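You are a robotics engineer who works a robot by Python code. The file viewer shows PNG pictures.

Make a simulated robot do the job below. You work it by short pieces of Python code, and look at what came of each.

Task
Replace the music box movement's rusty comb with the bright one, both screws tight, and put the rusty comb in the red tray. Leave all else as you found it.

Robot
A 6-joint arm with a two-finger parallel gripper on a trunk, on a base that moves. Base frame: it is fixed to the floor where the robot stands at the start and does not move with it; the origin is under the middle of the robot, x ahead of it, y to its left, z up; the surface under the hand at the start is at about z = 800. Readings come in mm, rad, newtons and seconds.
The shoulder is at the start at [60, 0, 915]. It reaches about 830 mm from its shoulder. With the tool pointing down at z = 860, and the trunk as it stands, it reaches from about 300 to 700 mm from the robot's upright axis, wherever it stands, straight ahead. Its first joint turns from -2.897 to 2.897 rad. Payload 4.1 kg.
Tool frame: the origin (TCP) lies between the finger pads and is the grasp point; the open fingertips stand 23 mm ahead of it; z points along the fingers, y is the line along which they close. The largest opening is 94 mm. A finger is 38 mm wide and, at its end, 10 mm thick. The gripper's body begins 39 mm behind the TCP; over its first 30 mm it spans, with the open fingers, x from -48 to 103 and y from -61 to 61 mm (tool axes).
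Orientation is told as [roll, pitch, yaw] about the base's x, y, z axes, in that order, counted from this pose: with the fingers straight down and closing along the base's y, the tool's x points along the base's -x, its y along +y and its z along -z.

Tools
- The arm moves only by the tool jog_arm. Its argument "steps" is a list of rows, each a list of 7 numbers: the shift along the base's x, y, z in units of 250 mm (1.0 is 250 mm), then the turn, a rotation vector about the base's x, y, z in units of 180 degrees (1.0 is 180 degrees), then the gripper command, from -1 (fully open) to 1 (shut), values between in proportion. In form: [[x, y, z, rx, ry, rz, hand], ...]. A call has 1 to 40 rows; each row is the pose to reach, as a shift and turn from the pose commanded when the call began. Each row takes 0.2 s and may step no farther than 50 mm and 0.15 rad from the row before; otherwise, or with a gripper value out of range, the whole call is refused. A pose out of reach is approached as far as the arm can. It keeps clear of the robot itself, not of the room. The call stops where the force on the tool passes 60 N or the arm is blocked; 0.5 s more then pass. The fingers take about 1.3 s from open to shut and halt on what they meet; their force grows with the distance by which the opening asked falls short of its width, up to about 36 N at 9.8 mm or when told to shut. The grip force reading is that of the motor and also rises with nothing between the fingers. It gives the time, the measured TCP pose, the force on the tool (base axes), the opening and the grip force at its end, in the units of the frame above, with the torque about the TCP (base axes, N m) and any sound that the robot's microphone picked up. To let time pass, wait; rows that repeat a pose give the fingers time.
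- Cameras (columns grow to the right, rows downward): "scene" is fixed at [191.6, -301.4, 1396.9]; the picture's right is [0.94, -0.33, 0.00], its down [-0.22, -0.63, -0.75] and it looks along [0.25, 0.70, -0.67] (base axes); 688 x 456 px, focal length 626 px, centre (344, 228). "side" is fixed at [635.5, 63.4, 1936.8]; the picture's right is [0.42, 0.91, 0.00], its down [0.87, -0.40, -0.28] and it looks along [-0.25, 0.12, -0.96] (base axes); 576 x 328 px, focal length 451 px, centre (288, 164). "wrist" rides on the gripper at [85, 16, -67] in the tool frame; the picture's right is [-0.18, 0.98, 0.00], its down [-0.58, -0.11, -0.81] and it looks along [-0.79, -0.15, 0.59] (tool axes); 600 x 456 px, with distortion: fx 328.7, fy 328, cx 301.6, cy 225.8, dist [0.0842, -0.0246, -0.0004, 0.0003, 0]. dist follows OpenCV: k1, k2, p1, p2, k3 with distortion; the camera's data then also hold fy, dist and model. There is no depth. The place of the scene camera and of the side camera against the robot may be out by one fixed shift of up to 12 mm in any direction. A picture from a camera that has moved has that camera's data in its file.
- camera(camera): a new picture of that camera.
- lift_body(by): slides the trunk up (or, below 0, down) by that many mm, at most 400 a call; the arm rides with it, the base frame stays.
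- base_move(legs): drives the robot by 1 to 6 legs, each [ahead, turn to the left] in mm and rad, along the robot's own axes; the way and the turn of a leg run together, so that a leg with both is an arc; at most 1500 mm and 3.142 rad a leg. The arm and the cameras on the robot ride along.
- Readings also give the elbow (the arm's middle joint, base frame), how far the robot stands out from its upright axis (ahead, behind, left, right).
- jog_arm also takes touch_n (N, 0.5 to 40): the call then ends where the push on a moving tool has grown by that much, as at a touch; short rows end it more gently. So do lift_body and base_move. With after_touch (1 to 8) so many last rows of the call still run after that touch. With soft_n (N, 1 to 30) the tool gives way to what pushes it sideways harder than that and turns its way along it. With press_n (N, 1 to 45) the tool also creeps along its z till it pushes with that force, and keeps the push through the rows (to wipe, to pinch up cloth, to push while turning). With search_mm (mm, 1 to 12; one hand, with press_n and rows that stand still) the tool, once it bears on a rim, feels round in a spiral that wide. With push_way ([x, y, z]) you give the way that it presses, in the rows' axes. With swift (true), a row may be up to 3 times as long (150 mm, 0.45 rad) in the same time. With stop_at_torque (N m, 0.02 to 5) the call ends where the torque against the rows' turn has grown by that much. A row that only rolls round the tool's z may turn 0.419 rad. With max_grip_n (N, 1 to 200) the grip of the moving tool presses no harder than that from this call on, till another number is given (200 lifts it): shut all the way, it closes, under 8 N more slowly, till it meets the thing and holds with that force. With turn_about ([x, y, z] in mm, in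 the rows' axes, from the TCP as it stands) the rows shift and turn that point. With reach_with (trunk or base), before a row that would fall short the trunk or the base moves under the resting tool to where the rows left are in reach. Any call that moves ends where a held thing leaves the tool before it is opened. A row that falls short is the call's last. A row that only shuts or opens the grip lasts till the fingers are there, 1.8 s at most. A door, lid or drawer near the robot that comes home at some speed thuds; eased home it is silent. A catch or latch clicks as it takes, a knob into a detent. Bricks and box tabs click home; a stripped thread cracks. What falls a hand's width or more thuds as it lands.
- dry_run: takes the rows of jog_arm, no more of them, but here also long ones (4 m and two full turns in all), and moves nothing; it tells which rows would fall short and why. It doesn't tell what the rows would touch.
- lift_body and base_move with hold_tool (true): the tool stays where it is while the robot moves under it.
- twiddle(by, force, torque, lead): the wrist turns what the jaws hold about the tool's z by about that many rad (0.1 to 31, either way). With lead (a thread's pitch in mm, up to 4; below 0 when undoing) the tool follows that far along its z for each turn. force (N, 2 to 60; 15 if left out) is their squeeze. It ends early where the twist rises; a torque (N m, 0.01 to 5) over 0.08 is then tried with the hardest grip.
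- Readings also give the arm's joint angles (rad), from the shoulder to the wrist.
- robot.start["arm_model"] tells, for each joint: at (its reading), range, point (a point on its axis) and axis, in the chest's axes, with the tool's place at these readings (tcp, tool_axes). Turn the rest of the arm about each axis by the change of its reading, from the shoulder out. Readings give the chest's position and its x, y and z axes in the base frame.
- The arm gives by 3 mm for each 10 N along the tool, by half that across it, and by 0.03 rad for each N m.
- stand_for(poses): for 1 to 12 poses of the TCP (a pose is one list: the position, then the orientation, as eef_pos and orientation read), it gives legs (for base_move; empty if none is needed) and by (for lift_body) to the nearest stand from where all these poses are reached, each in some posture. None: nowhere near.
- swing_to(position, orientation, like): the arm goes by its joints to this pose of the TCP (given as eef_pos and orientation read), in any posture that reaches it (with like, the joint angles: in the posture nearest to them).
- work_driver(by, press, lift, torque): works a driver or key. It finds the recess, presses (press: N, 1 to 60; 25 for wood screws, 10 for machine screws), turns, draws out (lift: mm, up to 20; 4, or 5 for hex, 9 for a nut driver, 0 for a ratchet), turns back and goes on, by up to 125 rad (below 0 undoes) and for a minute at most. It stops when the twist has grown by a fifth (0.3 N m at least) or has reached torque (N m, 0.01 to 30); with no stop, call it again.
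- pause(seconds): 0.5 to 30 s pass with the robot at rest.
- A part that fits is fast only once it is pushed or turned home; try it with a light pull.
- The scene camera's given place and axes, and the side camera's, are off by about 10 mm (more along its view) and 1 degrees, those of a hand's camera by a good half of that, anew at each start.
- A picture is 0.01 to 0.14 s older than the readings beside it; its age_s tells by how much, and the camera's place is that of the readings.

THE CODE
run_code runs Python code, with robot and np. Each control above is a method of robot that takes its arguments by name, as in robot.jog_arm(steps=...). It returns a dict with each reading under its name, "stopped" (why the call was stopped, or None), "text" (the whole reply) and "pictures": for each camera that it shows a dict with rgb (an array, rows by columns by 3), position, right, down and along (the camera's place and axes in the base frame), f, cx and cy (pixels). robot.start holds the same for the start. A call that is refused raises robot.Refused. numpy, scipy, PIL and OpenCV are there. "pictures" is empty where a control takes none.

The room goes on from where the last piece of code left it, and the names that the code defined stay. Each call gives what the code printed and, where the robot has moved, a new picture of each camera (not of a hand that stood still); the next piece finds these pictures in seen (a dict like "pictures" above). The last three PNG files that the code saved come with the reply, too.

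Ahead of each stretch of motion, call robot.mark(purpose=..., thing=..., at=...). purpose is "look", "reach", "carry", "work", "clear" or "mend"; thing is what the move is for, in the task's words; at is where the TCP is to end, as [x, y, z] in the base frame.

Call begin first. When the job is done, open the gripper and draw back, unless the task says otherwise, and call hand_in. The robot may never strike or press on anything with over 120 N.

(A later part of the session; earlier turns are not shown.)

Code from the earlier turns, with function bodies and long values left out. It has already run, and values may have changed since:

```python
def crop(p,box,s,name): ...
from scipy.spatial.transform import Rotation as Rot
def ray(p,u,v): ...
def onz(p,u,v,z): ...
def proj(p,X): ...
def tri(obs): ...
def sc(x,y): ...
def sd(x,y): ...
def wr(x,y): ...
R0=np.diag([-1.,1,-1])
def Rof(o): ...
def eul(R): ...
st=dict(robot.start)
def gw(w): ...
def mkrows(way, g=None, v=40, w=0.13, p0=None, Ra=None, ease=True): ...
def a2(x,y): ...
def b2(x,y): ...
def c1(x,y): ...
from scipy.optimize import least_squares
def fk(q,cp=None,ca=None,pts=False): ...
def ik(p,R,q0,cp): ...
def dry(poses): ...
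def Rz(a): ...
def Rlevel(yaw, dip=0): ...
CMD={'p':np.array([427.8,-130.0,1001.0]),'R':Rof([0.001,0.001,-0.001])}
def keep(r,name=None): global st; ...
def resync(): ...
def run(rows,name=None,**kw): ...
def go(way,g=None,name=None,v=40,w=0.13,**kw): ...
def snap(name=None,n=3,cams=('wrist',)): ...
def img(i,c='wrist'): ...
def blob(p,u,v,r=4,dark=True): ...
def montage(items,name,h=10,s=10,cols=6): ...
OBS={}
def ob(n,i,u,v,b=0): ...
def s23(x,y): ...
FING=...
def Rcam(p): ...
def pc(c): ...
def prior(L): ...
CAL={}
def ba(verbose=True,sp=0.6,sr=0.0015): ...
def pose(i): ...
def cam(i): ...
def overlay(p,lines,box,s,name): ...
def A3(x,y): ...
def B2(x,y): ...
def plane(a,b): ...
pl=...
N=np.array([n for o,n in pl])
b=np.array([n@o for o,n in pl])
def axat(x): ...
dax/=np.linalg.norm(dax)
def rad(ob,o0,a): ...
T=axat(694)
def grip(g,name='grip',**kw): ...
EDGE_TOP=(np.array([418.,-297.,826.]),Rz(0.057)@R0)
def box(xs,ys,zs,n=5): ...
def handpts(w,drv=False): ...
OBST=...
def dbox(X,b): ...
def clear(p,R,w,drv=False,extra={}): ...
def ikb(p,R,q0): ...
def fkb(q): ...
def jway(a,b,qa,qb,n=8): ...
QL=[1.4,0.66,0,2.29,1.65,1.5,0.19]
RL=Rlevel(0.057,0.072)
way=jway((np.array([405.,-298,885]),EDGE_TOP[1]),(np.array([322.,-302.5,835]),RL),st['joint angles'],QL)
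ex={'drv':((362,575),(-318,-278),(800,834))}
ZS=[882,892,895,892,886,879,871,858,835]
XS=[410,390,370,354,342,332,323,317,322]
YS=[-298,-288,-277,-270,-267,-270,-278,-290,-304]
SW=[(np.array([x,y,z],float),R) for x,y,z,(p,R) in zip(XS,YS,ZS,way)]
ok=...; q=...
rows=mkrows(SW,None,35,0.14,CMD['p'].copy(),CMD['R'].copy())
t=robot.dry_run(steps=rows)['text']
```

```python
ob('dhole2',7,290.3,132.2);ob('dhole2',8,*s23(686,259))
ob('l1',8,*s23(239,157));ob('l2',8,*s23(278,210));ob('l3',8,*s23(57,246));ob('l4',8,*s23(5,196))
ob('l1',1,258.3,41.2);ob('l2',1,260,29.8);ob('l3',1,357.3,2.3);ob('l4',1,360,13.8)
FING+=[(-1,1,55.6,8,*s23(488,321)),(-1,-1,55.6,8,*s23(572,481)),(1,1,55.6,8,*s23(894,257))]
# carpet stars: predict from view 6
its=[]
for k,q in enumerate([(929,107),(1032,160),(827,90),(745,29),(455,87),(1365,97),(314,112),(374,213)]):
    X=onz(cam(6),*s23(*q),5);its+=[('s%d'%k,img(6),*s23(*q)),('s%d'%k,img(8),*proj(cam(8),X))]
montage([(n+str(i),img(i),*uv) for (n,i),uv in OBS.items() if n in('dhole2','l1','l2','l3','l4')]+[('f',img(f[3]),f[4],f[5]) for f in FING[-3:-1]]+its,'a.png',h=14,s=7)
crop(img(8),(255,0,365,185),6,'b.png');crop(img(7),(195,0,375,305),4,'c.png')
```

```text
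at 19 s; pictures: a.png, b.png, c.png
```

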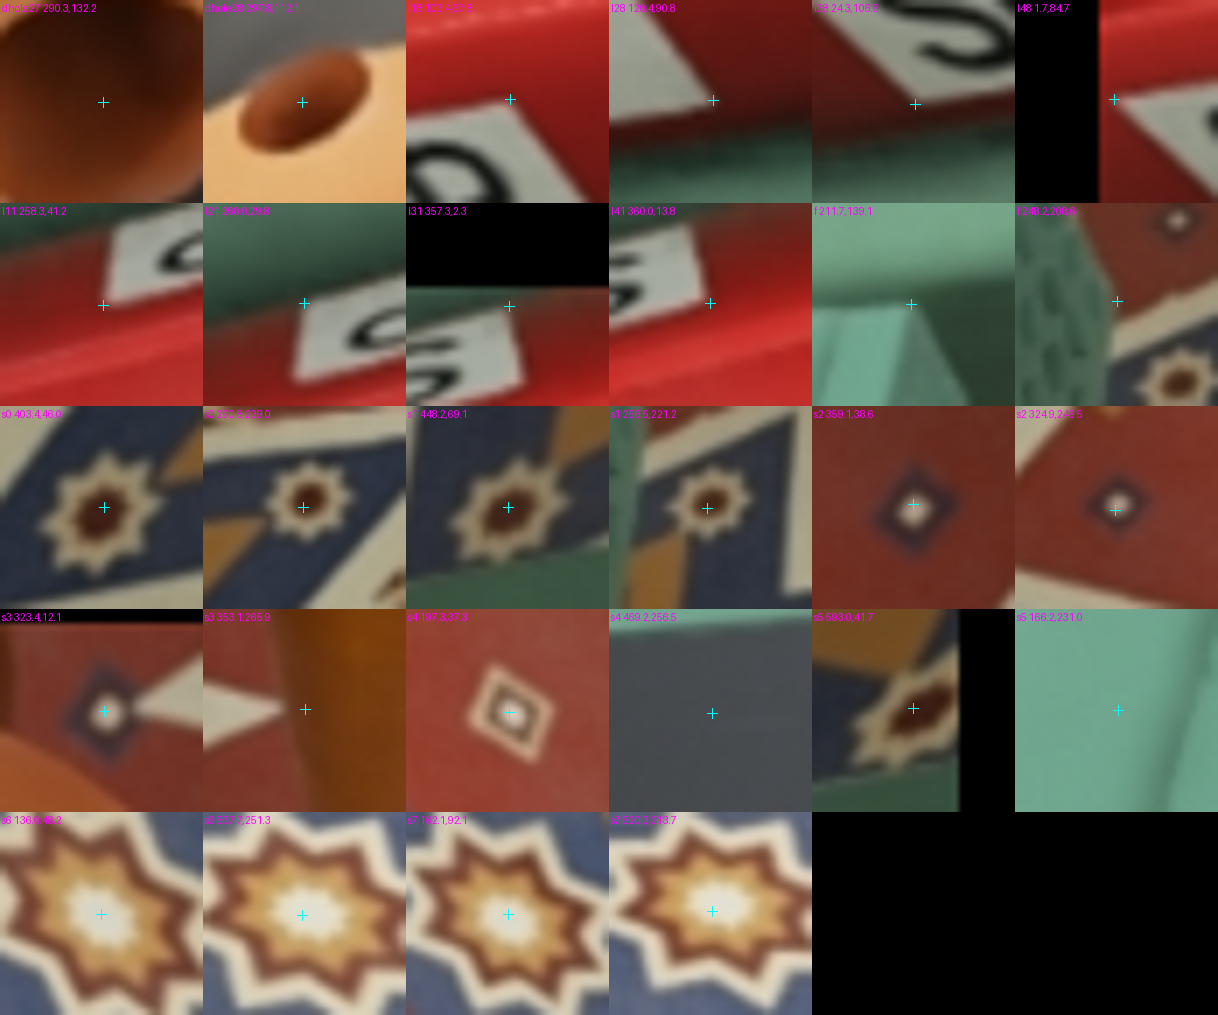

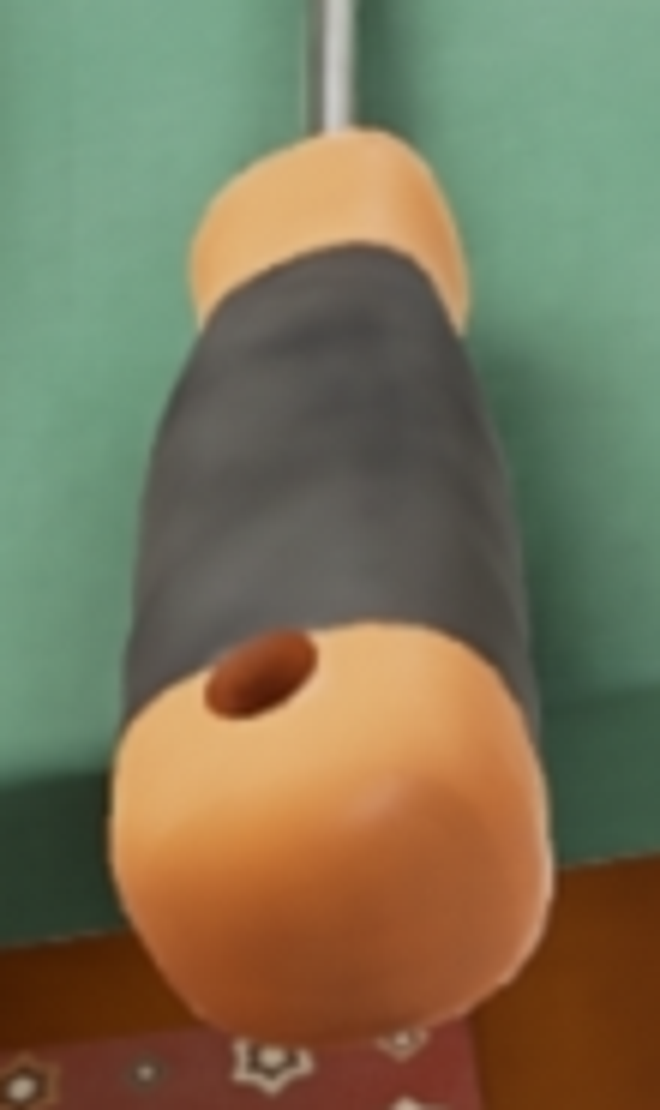

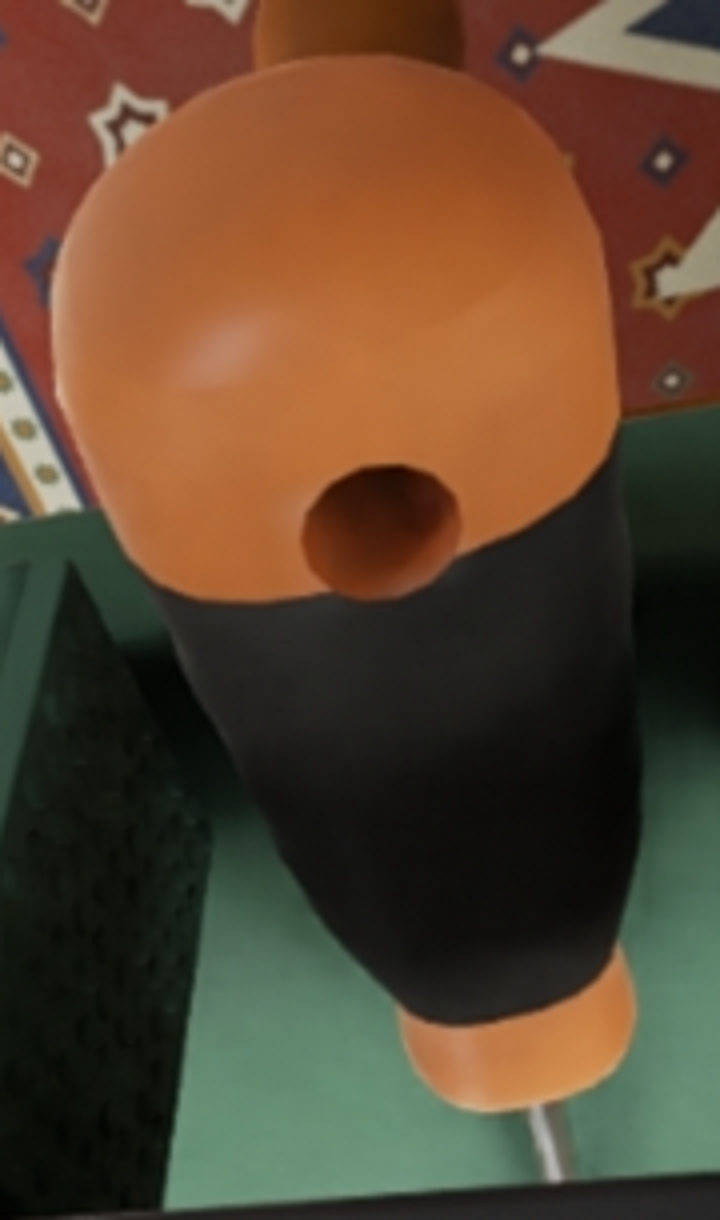

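```python
OBS[('dhole2',7)]=(195+381.5/4-.5,532/4-.5);OBS[('dhole2',8)]=(255+262/6-.5,674/6-.5)
for k,(r_,dk) in {0:(4,True),1:(3.5,True),2:(3,False),6:(8,False),7:(8,False)}.items():
    for j,i in enumerate((6,8)):
        _,p,u,v=its[2*k+j];OBS[('s%d'%k,i)]=blob(p,u,v,r_,dk)
    X=onz(cam(6),*OBS[('s%d'%k,6)],5)
    OBS[('s%d'%k,7)]=blob(img(7),*proj(cam(7),X),r_,dk)
    if k>=6:OBS[('s%d'%k,3)]=blob(img(3),*proj(cam(3),X),r_,dk)
ba()
def mid(a,b):
    o,d=ray(*a);_,e=ray(*b);return o,(d+e)/np.linalg.norm(d+e)
def axfit(rays,p0,a0):
    def f(x):
        p=p0+[0,x[0],x[1]];a=a0+np.array([0,x[2],x[3]])/200
        return [(o-p)@(np.cross(a,d)/np.linalg.norm(np.cross(a,d))) for o,d in rays]
    s=least_squares(f,np.zeros(4));x=s.x;a=a0+np.array([0,x[2],x[3]])/200;a/=np.linalg.norm(a)
    print('res',s.fun);return p0+[0,x[0],x[1]],a
rays=[ray(*A3(443,850)),ray(*A3(510,1120)),ray(*B2(782,770)),ray(*B2(1110,1097)),ray(cam(0),*c1(0,275)[1:]),ray(cam(0),*OBS[('dtip',0)]),ray(cam(1),*OBS[('dtip',1)]),
 mid(A3(175,355),A3(456,275)),mid(A3(235,530),A3(483,460)),mid(A3(328,735),A3(492,695)),mid(B2(165,337),B2(380,165)),mid(B2(360,510),B2(555,360)),mid(B2(450,595),B2(640,465)),mid(B2(590,688),B2(715,575)),mid(B2(85,255),B2(300,82))]
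T,dax=axfit(rays,CAL['X']['dtip'],dax);print(T,'yaw',np.arctan2(dax[1],dax[0]),'dip',np.arcsin(-dax[2]))
h=CAL['X']['dhole'];s_=(h-T)@dax;hoff=h-(T+s_*dax);print('hole s',s_,'off',hoff)
# now: the same body at the edge
def C7(x,y):return (cam(7),195+x/4-.5,y/4-.5)
def B8(x,y):return (cam(8),255+x/6-.5,y/6-.5)
a0=Rlevel(0.057,0.07)[:,2];h2=CAL['X']['dhole2'];p0=h2-[0,0,hoff[2]]
p2,a2_=axfit([ray(*C7(545,1110)),ray(*C7(560,1178)),ray(*B8(332,3)),ray(*B8(329,128)),mid(C7(140,570),C7(620,440)),mid(C7(400,1008),C7(615,945)),mid(B8(118,735),B8(543,760)),mid(B8(192,270),B8(468,290))],p0,a0)
print(p0,p2,'yaw',np.arctan2(a2_[1],a2_[0]),'dip',np.arcsin(-a2_[2]))
# table front face: lower edge seen from two views
pl=[plane((cam(6),*s23(810,216)),(cam(6),*s23(1375,115))),plane((cam(8),*s23(0,438)),(cam(8),*s23(880,323))),plane((cam(0),0,210/8-.5),(cam(0),735/8-.5,0))]
N=np.array([n for o,n in pl]);b=np.array([n@o for o,n in pl])
for y in(-300,-200):print('lower edge',y,np.linalg.lstsq(N[:2][:,[0,2]],b[:2]-N[:2,1]*y,rcond=None)[0],np.linalg.lstsq(N[:,[0,2]],b-N[:,1]*y,rcond=None)[0])
print(pose(8)[0],CMD['p'],Rot.from_matrix(pose(8)[1]@CMD['R'].T).as_rotvec()*1000)
```

```text
numpy/_core/fromnumeric.py:3860: RuntimeWarning: Mean of empty slice.
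  return _methods._mean(a, axis=axis, dtype=dtype,
numpy/_core/_methods.py:144: RuntimeWarning: invalid value encountered in scalar divide
  ret = ret.dtype.type(ret / rcount)
Traceback (most recent call last):
  File "code19", line 9, in <module>
    ba()
    ~~^^
  File "code11", line 32, in ba
    s=least_squares(res,np.r_[np.zeros(9+6*len(views)),np.ravel(X0)],loss='soft_l1',f_scale=2)
ValueError: Initial guess is outside of provided bounds
at 19 s; pictures: none, as the robot has not moved
```

```python
for k in list(OBS):
    if np.isnan(OBS[k]).any() or (k[0][0]=='s' and k[1]==3):print(k,OBS.pop(k))
ba()
def mid(a,b):
    o,d=ray(*a);_,e=ray(*b);return o,(d+e)/np.linalg.norm(d+e)
def axfit(rays,p0,a0):
    def f(x):
        p=p0+[0,x[0],x[1]];a=a0+np.array([0,x[2],x[3]])/200
        return [(o-p)@(np.cross(a,d)/np.linalg.norm(np.cross(a,d))) for o,d in rays]
    s=least_squares(f,np.zeros(4));x=s.x;a=a0+np.array([0,x[2],x[3]])/200;a/=np.linalg.norm(a)
    print('res',s.fun);return p0+[0,x[0],x[1]],a
rays=[ray(*A3(443,850)),ray(*A3(510,1120)),ray(*B2(782,770)),ray(*B2(1110,1097)),ray(cam(0),*c1(0,275)[1:]),ray(cam(0),*OBS[('dtip',0)]),ray(cam(1),*OBS[('dtip',1)]),
 mid(A3(175,355),A3(456,275)),mid(A3(235,530),A3(483,460)),mid(A3(328,735),A3(492,695)),mid(B2(165,337),B2(380,165)),mid(B2(360,510),B2(555,360)),mid(B2(450,595),B2(640,465)),mid(B2(590,688),B2(715,575)),mid(B2(85,255),B2(300,82))]
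T,dax=axfit(rays,CAL['X']['dtip'],dax);print(T,'yaw',np.arctan2(dax[1],dax[0]),'dip',np.arcsin(-dax[2]))
h=CAL['X']['dhole'];s_=(h-T)@dax;hoff=h-(T+s_*dax);print('hole s',s_,'off',hoff)
def C7(x,y):return (cam(7),195+x/4-.5,y/4-.5)
def B8(x,y):return (cam(8),255+x/6-.5,y/6-.5)
a0=Rlevel(0.057,0.07)[:,2];h2=CAL['X']['dhole2'];p0=h2-[0,0,hoff[2]]
p2,a2_=axfit([ray(*C7(545,1110)),ray(*C7(560,1178)),ray(*B8(332,3)),ray(*B8(329,128)),mid(C7(140,570),C7(620,440)),mid(C7(400,1008),C7(615,945)),mid(B8(118,735),B8(543,760)),mid(B8(192,270),B8(468,290))],p0,a0)
print(p0,p2,'yaw',np.arctan2(a2_[1],a2_[0]),'dip',np.arcsin(-a2_[2]))
pl=[plane((cam(6),*s23(810,216)),(cam(6),*s23(1375,115))),plane((cam(8),*s23(0,438)),(cam(8),*s23(880,323))),plane((cam(0),0,210/8-.5),(cam(0),735/8-.5,0))]
N=np.array([n for o,n in pl]);b=np.array([n@o for o,n in pl])
for y in(-300,-200):print('lower edge',y,np.linalg.lstsq(N[:2][:,[0,2]],b[:2]-N[:2,1]*y,rcond=None)[0],np.linalg.lstsq(N[:,[0,2]],b-N[:,1]*y,rcond=None)[0])
print(pose(8)[0],CMD['p'],Rot.from_matrix(pose(8)[1]@CMD['R'].T).as_rotvec()*1000)
```

```text
('s6', 3) (nan, nan)
('s7', 3) (137.58605930907973, 32.92924564353408)
C [ 82.52  14.37 -64.13] +- [0.69 0.21 0.94] rot(crad) [-0.1  -0.35 -0.29] +- [0.15 0.13 0.16] f [-0.25 -0.08  0.45] rms 0.09 0.32
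big []
b1 [ 666.94 -143.93  812.61] +- [5.3  0.78 4.71]
b2 [ 683.4  -169.37  812.04] +- [5.95 1.19 5.01]
bc1 [ 700.29 -172.86  815.98] +- [6.74 1.33 5.29]
dhole [ 503.94 -302.49  830.1 ] +- [0.95 0.47 1.28]
dhole2 [ 379.52 -297.33  831.19] +- [1.87 0.42 1.85]
dtip [ 693.39 -273.25  803.03] +- [1.48 0.62 1.29]
l1 [ 452.67 -168.46  820.66] +- [0.86 0.46 0.99]
l2 [ 452.38 -168.31  804.83] +- [0.87 0.48 1.02]
l3 [448.41 -97.83 804.33] +- [0.9  0.58 1.07]
l4 [449.1  -97.55 820.23] +- [0.89 0.56 1.04]
mb [564.84  35.39 814.63] +- [2.21 1.79 2.91]
mp [548.48  44.88 825.75] +- [1.96 1.8  2.67]
nc [747.96 -70.44 823.62] +- [1.66 0.71 1.4 ]
nhB [701.11 -62.96 823.18] +- [1.41 0.75 1.28]
npB [696.9  -38.17 823.33] +- [1.2  0.68 1.19]
s0 [799.88 -87.26   3.87] +- [32.36 14.26 58.96]
s1 [879.86  43.02   1.22] +- [45.36 27.5  71.34]
s2 [ 765.9  -199.51    3.09] +- [26.87  6.2  52.6 ]
s6 [ 726.7  -782.24   -5.97] +- [17.51 19.72 37.81]
s7 [ 851.07 -772.87   -1.5 ] +- [24.01 20.53 39.87]
wb [ 829.68 -327.62  799.23] +- [2.68 1.01 1.68]
res [-0.11  0.03 -0.62  0.01 -0.5   0.1   0.42 -0.04  0.02 -0.19  0.13  0.37
 -0.29  0.31  0.27]
[ 693.39 -273.18  803.43] yaw 0.16592872766238717 dip 0.06407518832759239
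hole s -192.9981799831774 off [ 0.51  2.51 14.31]
res [ 0.25 -0.22 -0.14  0.16 -0.07  0.05 -0.05  0.02]
[ 379.52 -297.33  816.88] [ 379.52 -299.81  817.28] yaw 0.04853719757518215 dip 0.05812649253338168
lower edge -300 [416.8  771.92] [415.13 773.86]
lower edge -200 [411.89 771.41] [409.58 774.1 ]
[ 322.68 -304.13  835.06] [ 322. -304.  835.] [-1.97 -2.8   2.74]
at 19 s; pictures: none, as the robot has not moved
```

```python
EDGE_LV=(np.array([387.5,-299.3,816.0]),Rlevel(0.049,0.066))
go([([338,-301.8,820],EDGE_LV[1]),([378,-299.8,816.6],None),EDGE_LV],name='level in',v=16)
snap('level open')
if np.linalg.norm(st['ft_force'])<4:
    grip(1);snap('level shut')
crop(img(-2),(100,0,500,320),3,'a.png');crop(img(-1),(100,0,500,320),3,'b.png')
```

```text
level in t 21.0 pos [387.6, -300.3, 815.6] ori [-0.007, 1.5, -3.098] cmd [ 387.5 -299.3  816. ] fk [ 395.46 -301.84  810.7 ] F [-0.8, -0.4, 0.0] M [0.0, 0.0, 0.0] w 55.6 ff 0.0 stop None
snap level open 9 cam in tool [ 84.75  14.88 -67.4 ]
grip t 22.1 pos [387.0, -299.7, 816.4] ori [-0.002, 1.505, -3.092] cmd [ 387.5 -299.3  816. ] fk [ 395.26 -301.38  811.42] F [1.0, 0.6, 1.9] M [0.02, 0.02, 0.02] w 32.3 ff 36.0 stop None
    mean force: [-0.09, -0.09, 0.44]
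snap level shut 10 cam in tool [ 85.71  14.75 -65.12]
at 22 s; pictures: scene, wrist, side, a.png, b.png
```

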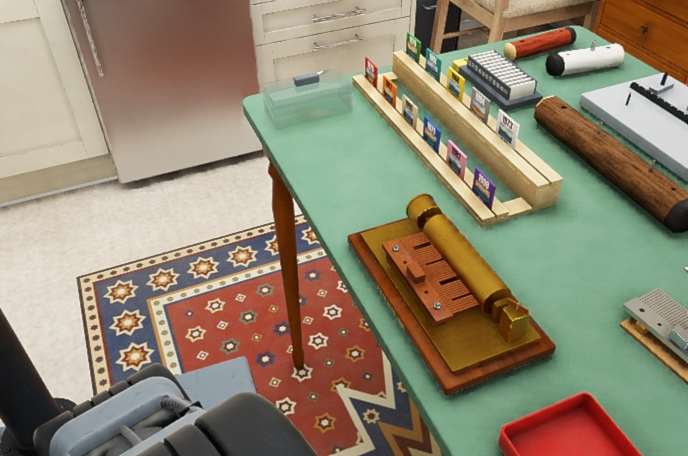

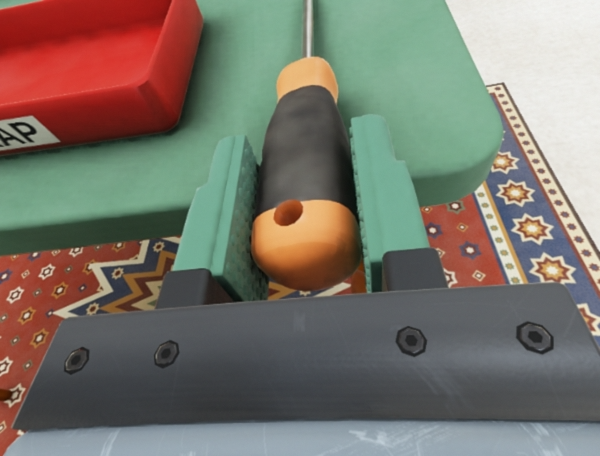

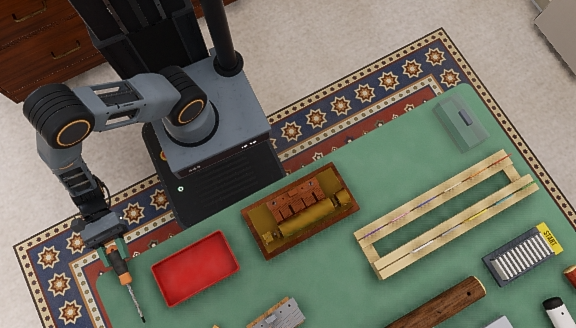

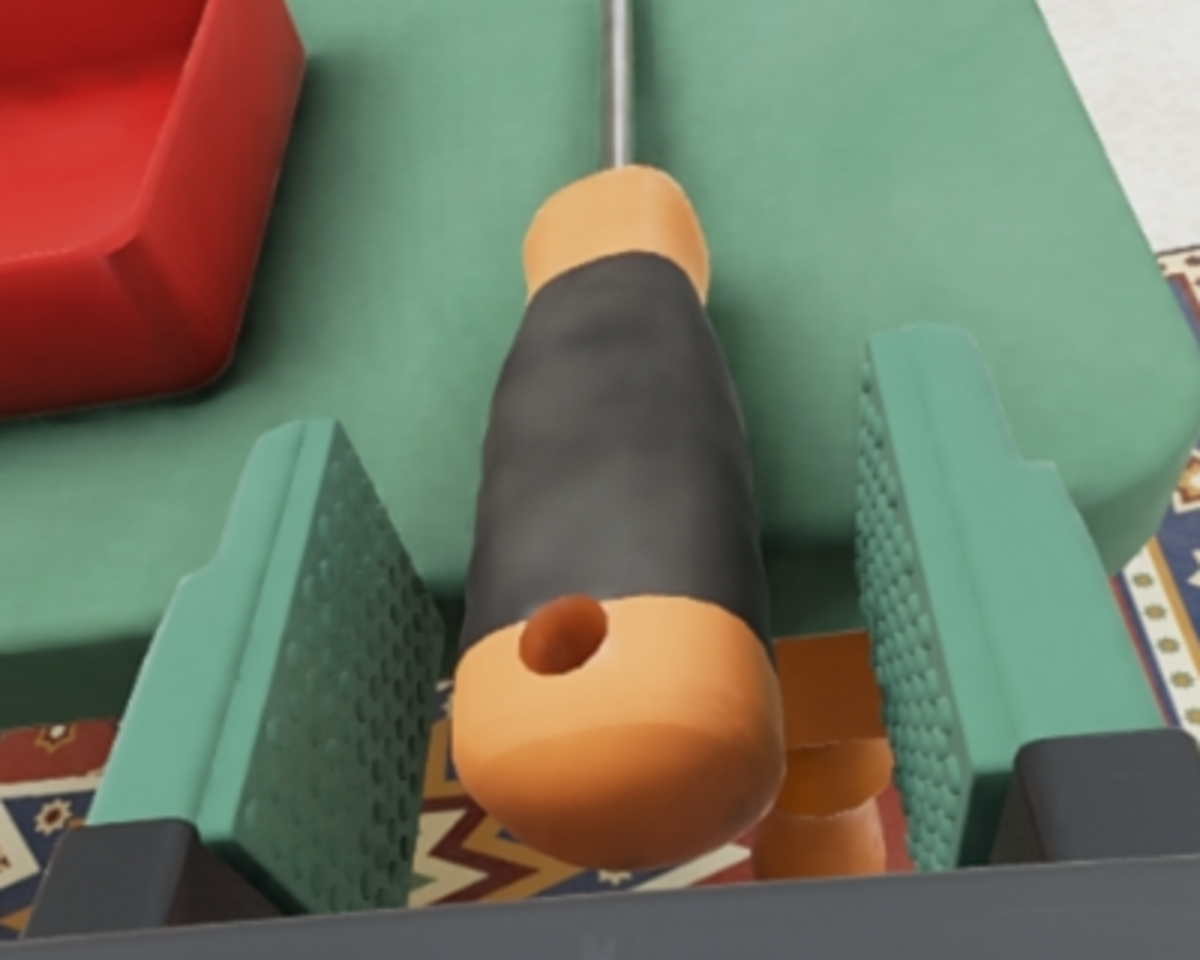

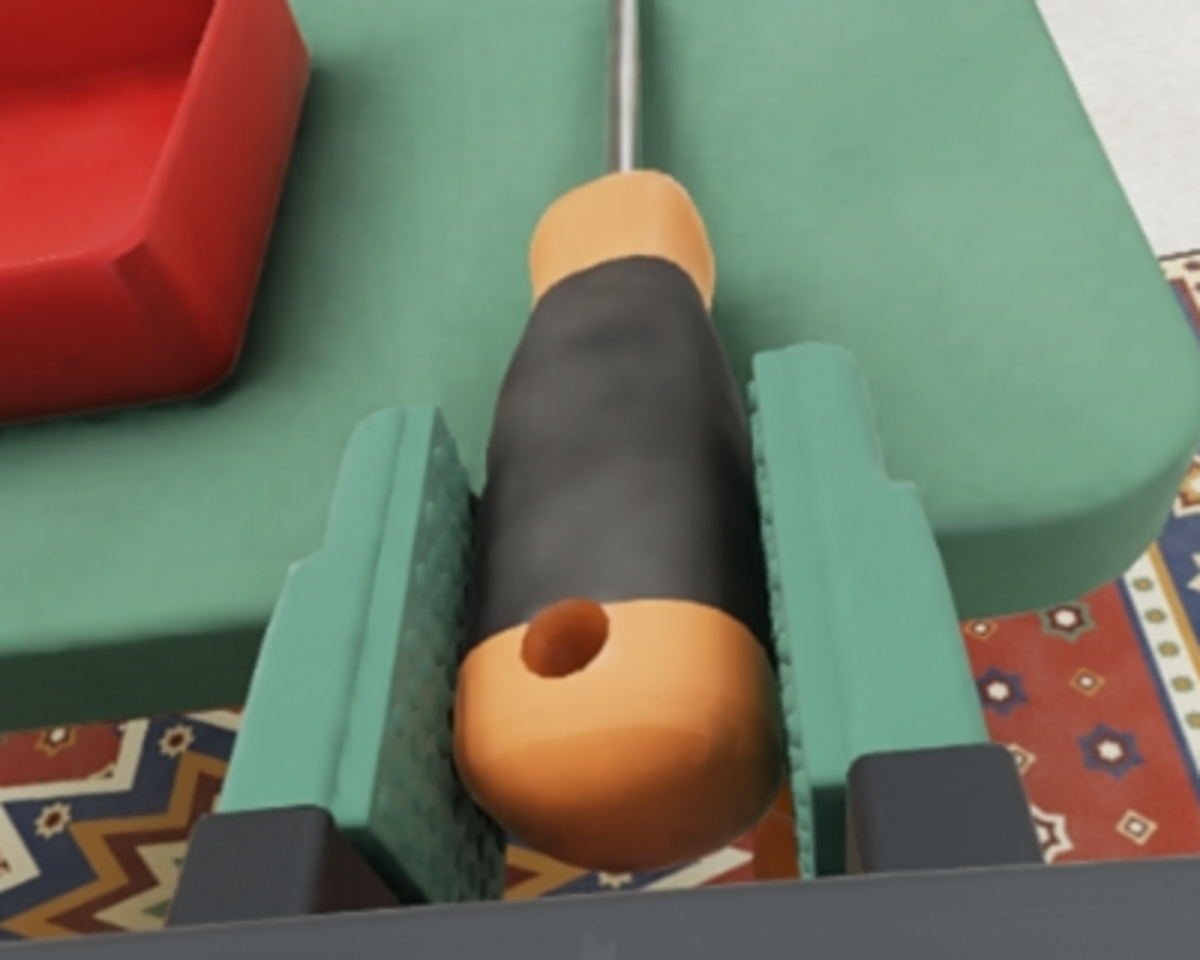

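```python
QV=[0.1,-0.1,0,1.7,0,1.55,-0.1]
way=jway((np.array([385.,-295,895]),EDGE_LV[1]),(np.array([392.,20,1075]),Rz(0.15)@R0),st['joint angles'],QV)
way=[(EDGE_LV[0]+[-2,0,30],EDGE_LV[1])]+way
for p,R in way:print(p,p+185*R[:,2],clear(p,R,33,True))
rows=mkrows(way,None,35,0.14,CMD['p'].copy(),CMD['R'].copy());t=robot.dry_run(steps=rows)['text'];print(len(rows),t)
if t.startswith('every') and all(min(clear(p,R,33,True).values())>35 for p,R in way[1:]):
    robot.mark(purpose='carry',thing='screwdriver',at=[447,112,1045])
    run(rows,'upright');snap('upright',3,('wrist','scene','side'));crop(img(-1),(300,0,600,160),4.5,'a.png')
```

```text
[1.27 0.36 0.   2.35 1.77 1.4  0.43] [-0.07 -0.3   0.    1.9   0.    1.54 -0.08]
[ 385.5 -299.3  846. ] [ 569.88 -290.26  833.8 ] {'table': 25, 'tray': 51, 'mov': 268, 'comb': 226}
[ 385. -295.  895.] [ 569.39 -285.96  882.8 ] {'table': 74, 'tray': 66, 'mov': 265, 'comb': 227}
[ 425.74 -227.87  920.7 ] [ 594.45 -156.1   895.9 ] {'table': 79, 'tray': 63, 'mov': 181, 'comb': 117}
[ 444.89 -160.94  940.54] [578.3  -41.61 893.73] {'table': 87, 'tray': 64, 'mov': 65, 'comb': 105}
[ 446.81 -102.07  956.43] [534.18  42.51 880.99] {'table': 78, 'tray': 76, 'mov': 0, 'comb': 140}
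[437.84 -55.77 971.12] [478.9   89.45 864.1 ] {'table': 61, 'tray': 82, 'mov': 0, 'comb': 192}
[424.36 -22.96 987.7 ] [428.59 100.86 850.3 ] {'table': 48, 'tray': 96, 'mov': 0, 'comb': 240}
[ 411.17   -1.69 1009.15] [395.04  85.13 846.57] {'table': 44, 'tray': 115, 'mov': 4, 'comb': 266}
[ 400.53   11.51 1037.81] [383.42  54.23 858.61] {'table': 57, 'tray': 104, 'mov': 18, 'comb': 285}
[ 392.   20. 1075.] [392.    20.   889.99] {'table': 89, 'tray': 92, 'mov': 12, 'comb': 280}
27 would fall short: row 26 (row 26: the arm would meet the robot's body; short by 11.0 mm and 4.241 rad; another posture of the arm reaches the last pose; with reach_with the robot looks for a place from which the rows are in reach)
at 22 s; pictures: scene, wrist, side
```

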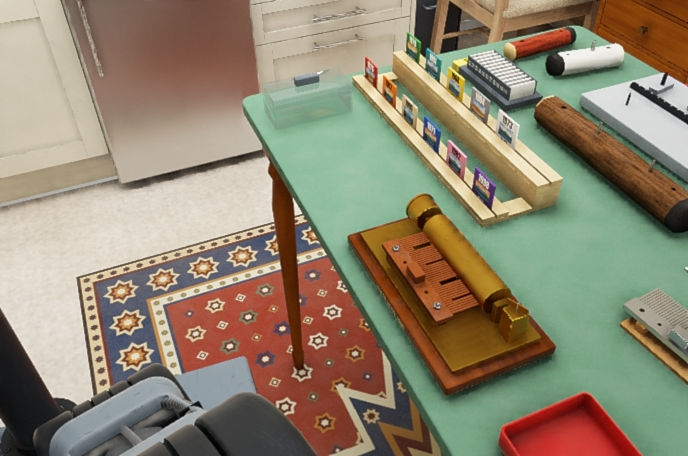

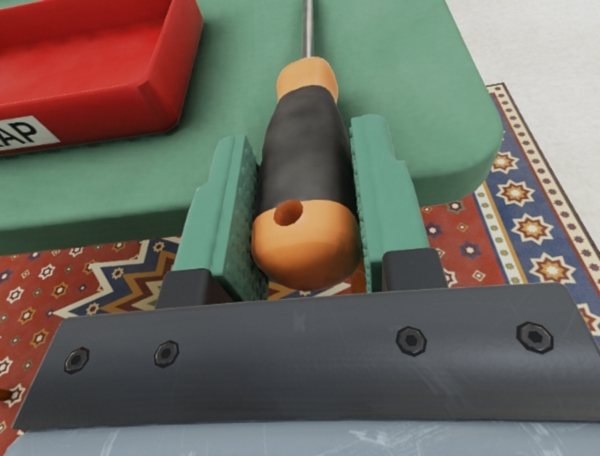

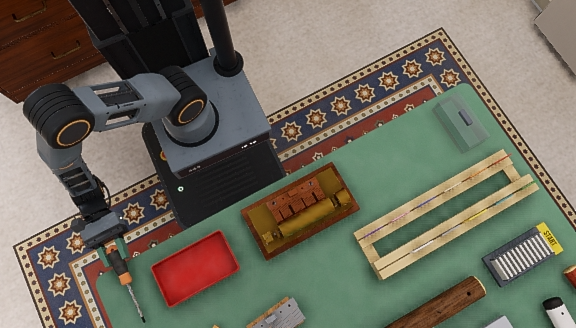

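```python
def camat(t,R):
    p=dict(img(-1));M=R@CAL['RC'];p.update(position=np.array(t)+R@CAL['C'],right=M[:,0],down=M[:,1],along=M[:,2]);return p
UP=(np.array([418.,10,1098]),Rz(0.4)@R0)
print(proj(camat(*UP),[[447,112,853],[441,217,853]]))
way=jway((np.array([385.,-295,895]),EDGE_LV[1]),UP,st['joint angles'],QV)
XS=[385,400,410,416,420,422,422,420,418];YS=[-295,-265,-232,-197,-160,-120,-78,-35,10];ZS=[895,935,972,1005,1034,1058,1077,1090,1098]
UPWAY=[(EDGE_LV[0]+[-2,0,30],EDGE_LV[1])]+[(np.array([x,y,z],float),R) for x,y,z,(p,R) in zip(XS,YS,ZS,way)]
q=st['joint angles']
for p,R in UPWAY:
    q,e,m=ikb(p,R,q);print(p,p+185*R[:,2],q,round(m,2),clear(p,R,33,True))
rows=mkrows(UPWAY,None,35,0.14,CMD['p'].copy(),CMD['R'].copy());t=robot.dry_run(steps=rows)['text'];print(len(rows),t)
if t.startswith('every') and all(min(clear(p,R,33,True).values())>24 for p,R in UPWAY[1:]):
    robot.mark(purpose='carry',thing='screwdriver',at=[447,112,1045])
    run(rows,'upright');snap('upright',3,('wrist','scene','side'));crop(img(-1),(300,0,600,160),4.5,'a.png')
```

```text
[[414.61  27.01]
 [529.68  43.92]]
[1.27 0.36 0.   2.35 1.77 1.4  0.43] [-0.03 -0.21  0.    1.76  0.    1.6  -0.37]
[ 385.5 -299.3  846. ] [ 569.88 -290.26  833.8 ] [1.27 0.53 0.   2.31 1.79 1.43 0.3 ] 0.25 {'table': 25, 'tray': 51, 'mov': 268, 'comb': 226}
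[ 385. -295.  895.] [ 569.39 -285.96  882.8 ] [1.27 0.36 0.   2.35 1.77 1.4  0.43] 0.22 {'table': 74, 'tray': 66, 'mov': 265, 'comb': 227}
[ 400. -265.  935.] [ 568.98 -193.46  911.38] [1.21 0.3  0.   2.2  1.46 1.49 0.39] 0.36 {'table': 104, 'tray': 77, 'mov': 218, 'comb': 163}
[ 410. -232.  972.] [ 544.14 -112.85  926.87] [1.12 0.24 0.   2.06 1.2  1.6  0.3 ] 0.41 {'table': 124, 'tray': 96, 'mov': 142, 'comb': 154}
[ 416. -197. 1005.] [504.61 -52.35 931.16] [0.99 0.19 0.   1.92 0.98 1.7  0.18] 0.3 {'table': 128, 'tray': 100, 'mov': 88, 'comb': 187}
[ 420. -160. 1034.] [462.75 -14.4  928.17] [0.84 0.12 0.   1.82 0.79 1.77 0.03] 0.24 {'table': 125, 'tray': 98, 'mov': 57, 'comb': 223}
[ 422. -120. 1058.] [428.17   4.48 921.27] [ 0.67  0.05  0.    1.75  0.59  1.79 -0.12] 0.21 {'table': 119, 'tray': 97, 'mov': 40, 'comb': 253}
[ 422.  -78. 1077.] [407.69   9.6  914.67] [ 0.46 -0.04  0.    1.72  0.4   1.76 -0.26] 0.24 {'table': 113, 'tray': 99, 'mov': 32, 'comb': 271}
[ 420.  -35. 1090.] [404.11   8.34 910.84] [ 0.23 -0.13  0.    1.73  0.21  1.69 -0.35] 0.31 {'table': 109, 'tray': 97, 'mov': 29, 'comb': 273}
[ 418.   10. 1098.] [418.    10.   912.99] [-0.03 -0.21  0.    1.76  0.    1.6  -0.37] 0.41 {'table': 112, 'tray': 95, 'mov': 30, 'comb': 260}
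28 would fall short: row 26 (row 26: the arm would meet the robot's body; short by 11.0 mm and 3.84 rad; another posture of the arm reaches the last pose; with reach_with the robot looks for a place from which the rows are in reach)
at 22 s; pictures: scene, wrist, side
```

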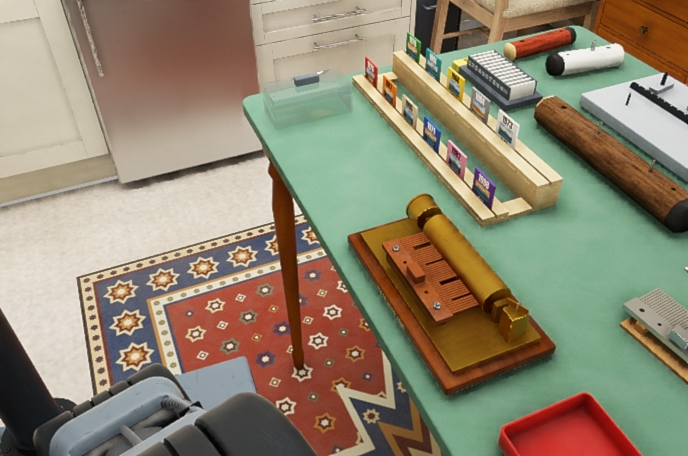

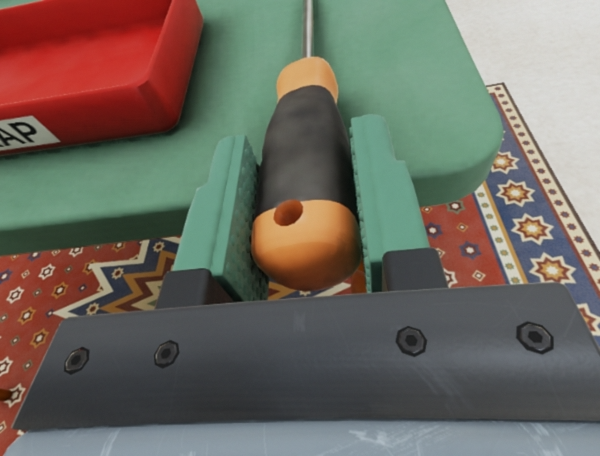

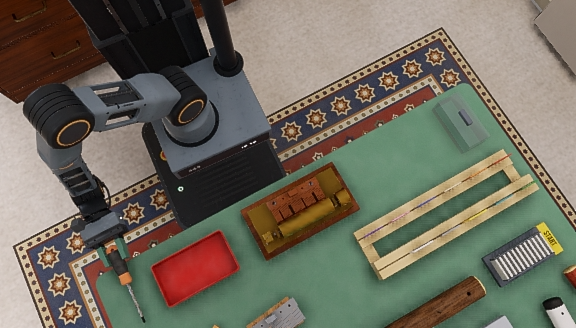

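```python
print(np.array(rows)[23:28])
_mk=mkrows
def mkrows(*a,**k):
    rows=_mk(*a,**k);prev=np.zeros(3)
    for r in rows:
        v=np.array(r[3:6]);n=np.linalg.norm(v)
        if n>0.5:
            alt=v-2*v/n
            if np.linalg.norm(alt-prev)<np.linalg.norm(v-prev):v=alt
        r[3:6]=[float(x) for x in v];prev=v
    return rows
rows=mkrows(UPWAY,None,35,0.14,CMD['p'].copy(),CMD['R'].copy());t=robot.dry_run(steps=rows)['text'];print(len(rows),t)
if t.startswith('every'):
    robot.mark(purpose='carry',thing='screwdriver',at=[447,112,1045])
    run(rows,'upright');snap('upright',3,('wrist','scene','side'));crop(img(-1),(300,0,600,160),4.5,'a.png')
```

```text
[[ 0.13  1.01  1.08 -0.6  -0.13  0.7   1.  ]
 [ 0.13  1.07  1.1  -0.63 -0.14  0.73  1.  ]
 [ 0.13  1.14  1.11  0.65  0.15 -0.73  1.  ]
 [ 0.12  1.2   1.12  0.63  0.14 -0.69  1.  ]
 [ 0.12  1.24  1.13  0.62  0.14 -0.67  1.  ]]
28 every row is in reach
upright t 28.2 pos [419.2, 9.3, 1097.8] ori [0.005, -0.004, 0.4] cmd [ 418.   10. 1098.] fk [ 428.27    7.08 1093.44] F [-0.1, 0.4, -1.5] M [0.06, -0.03, -0.01] w 32.3 ff 35.4 stop None
snap upright 11 cam in tool [ 85.05  16.55 -68.26]
at 28 s; pictures: scene, wrist, side, a.png
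```

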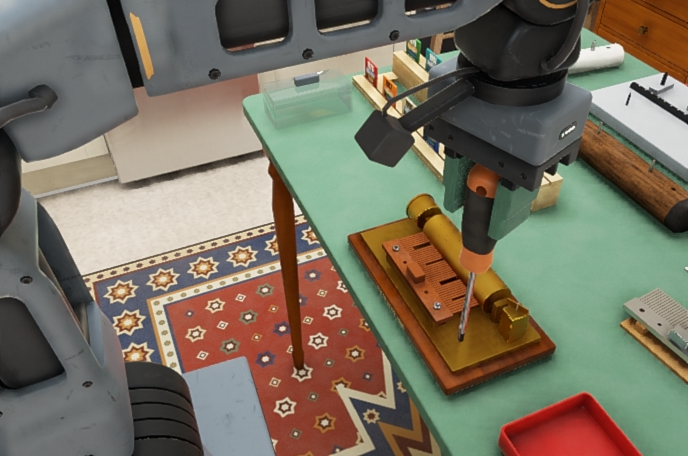

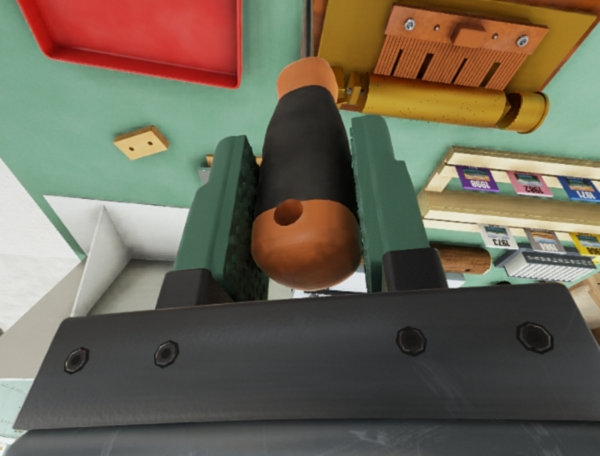

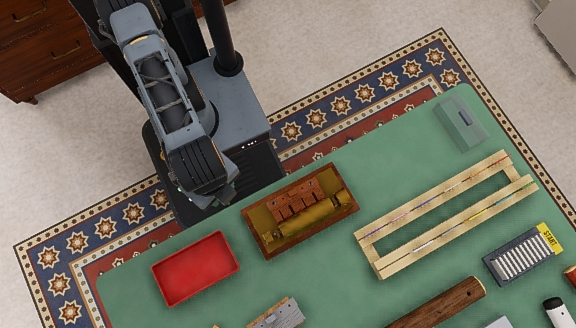

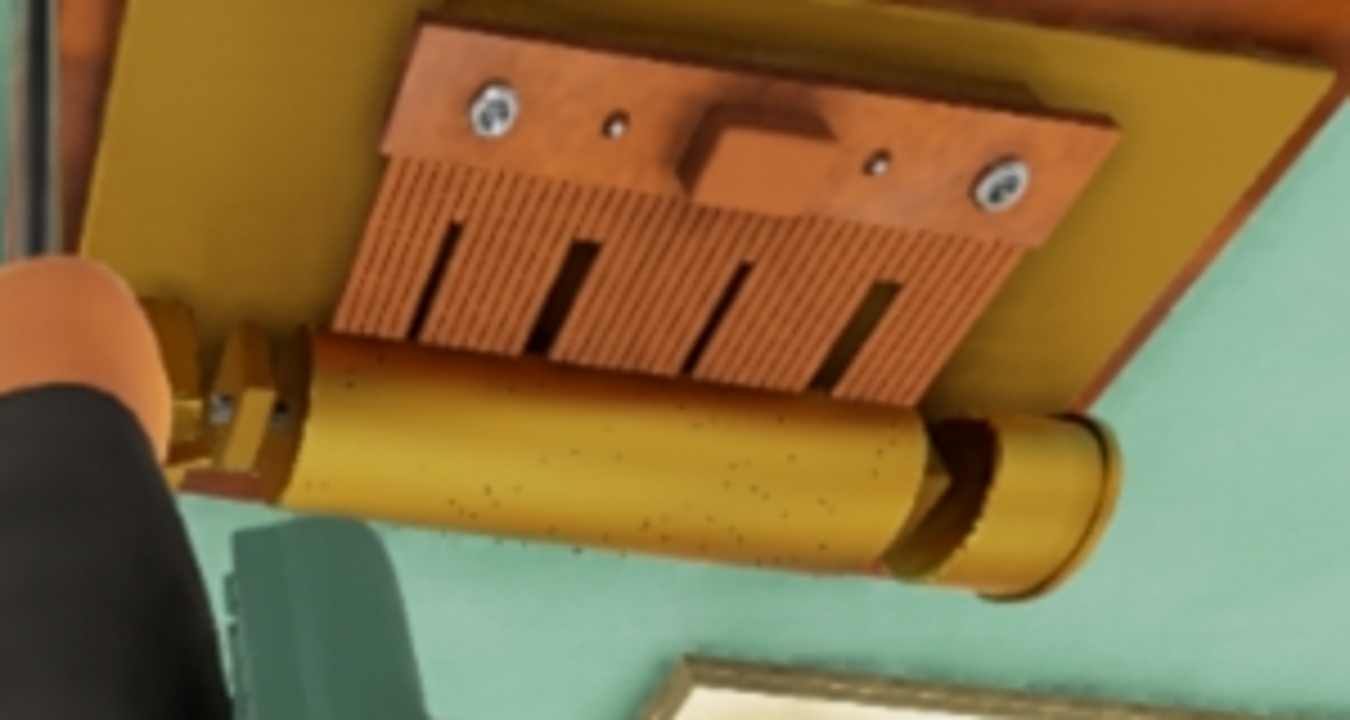

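```python
crop(img(0),(210,15,420,125),6.5,'a.png');crop(img(11),(375,0,560,75),7.5,'b.png')
SC=img(11,'scene')
crop(SC,(375,225,505,350),9,'c.png')
```

```text
at 28 s; pictures: a.png, b.png, c.png
```

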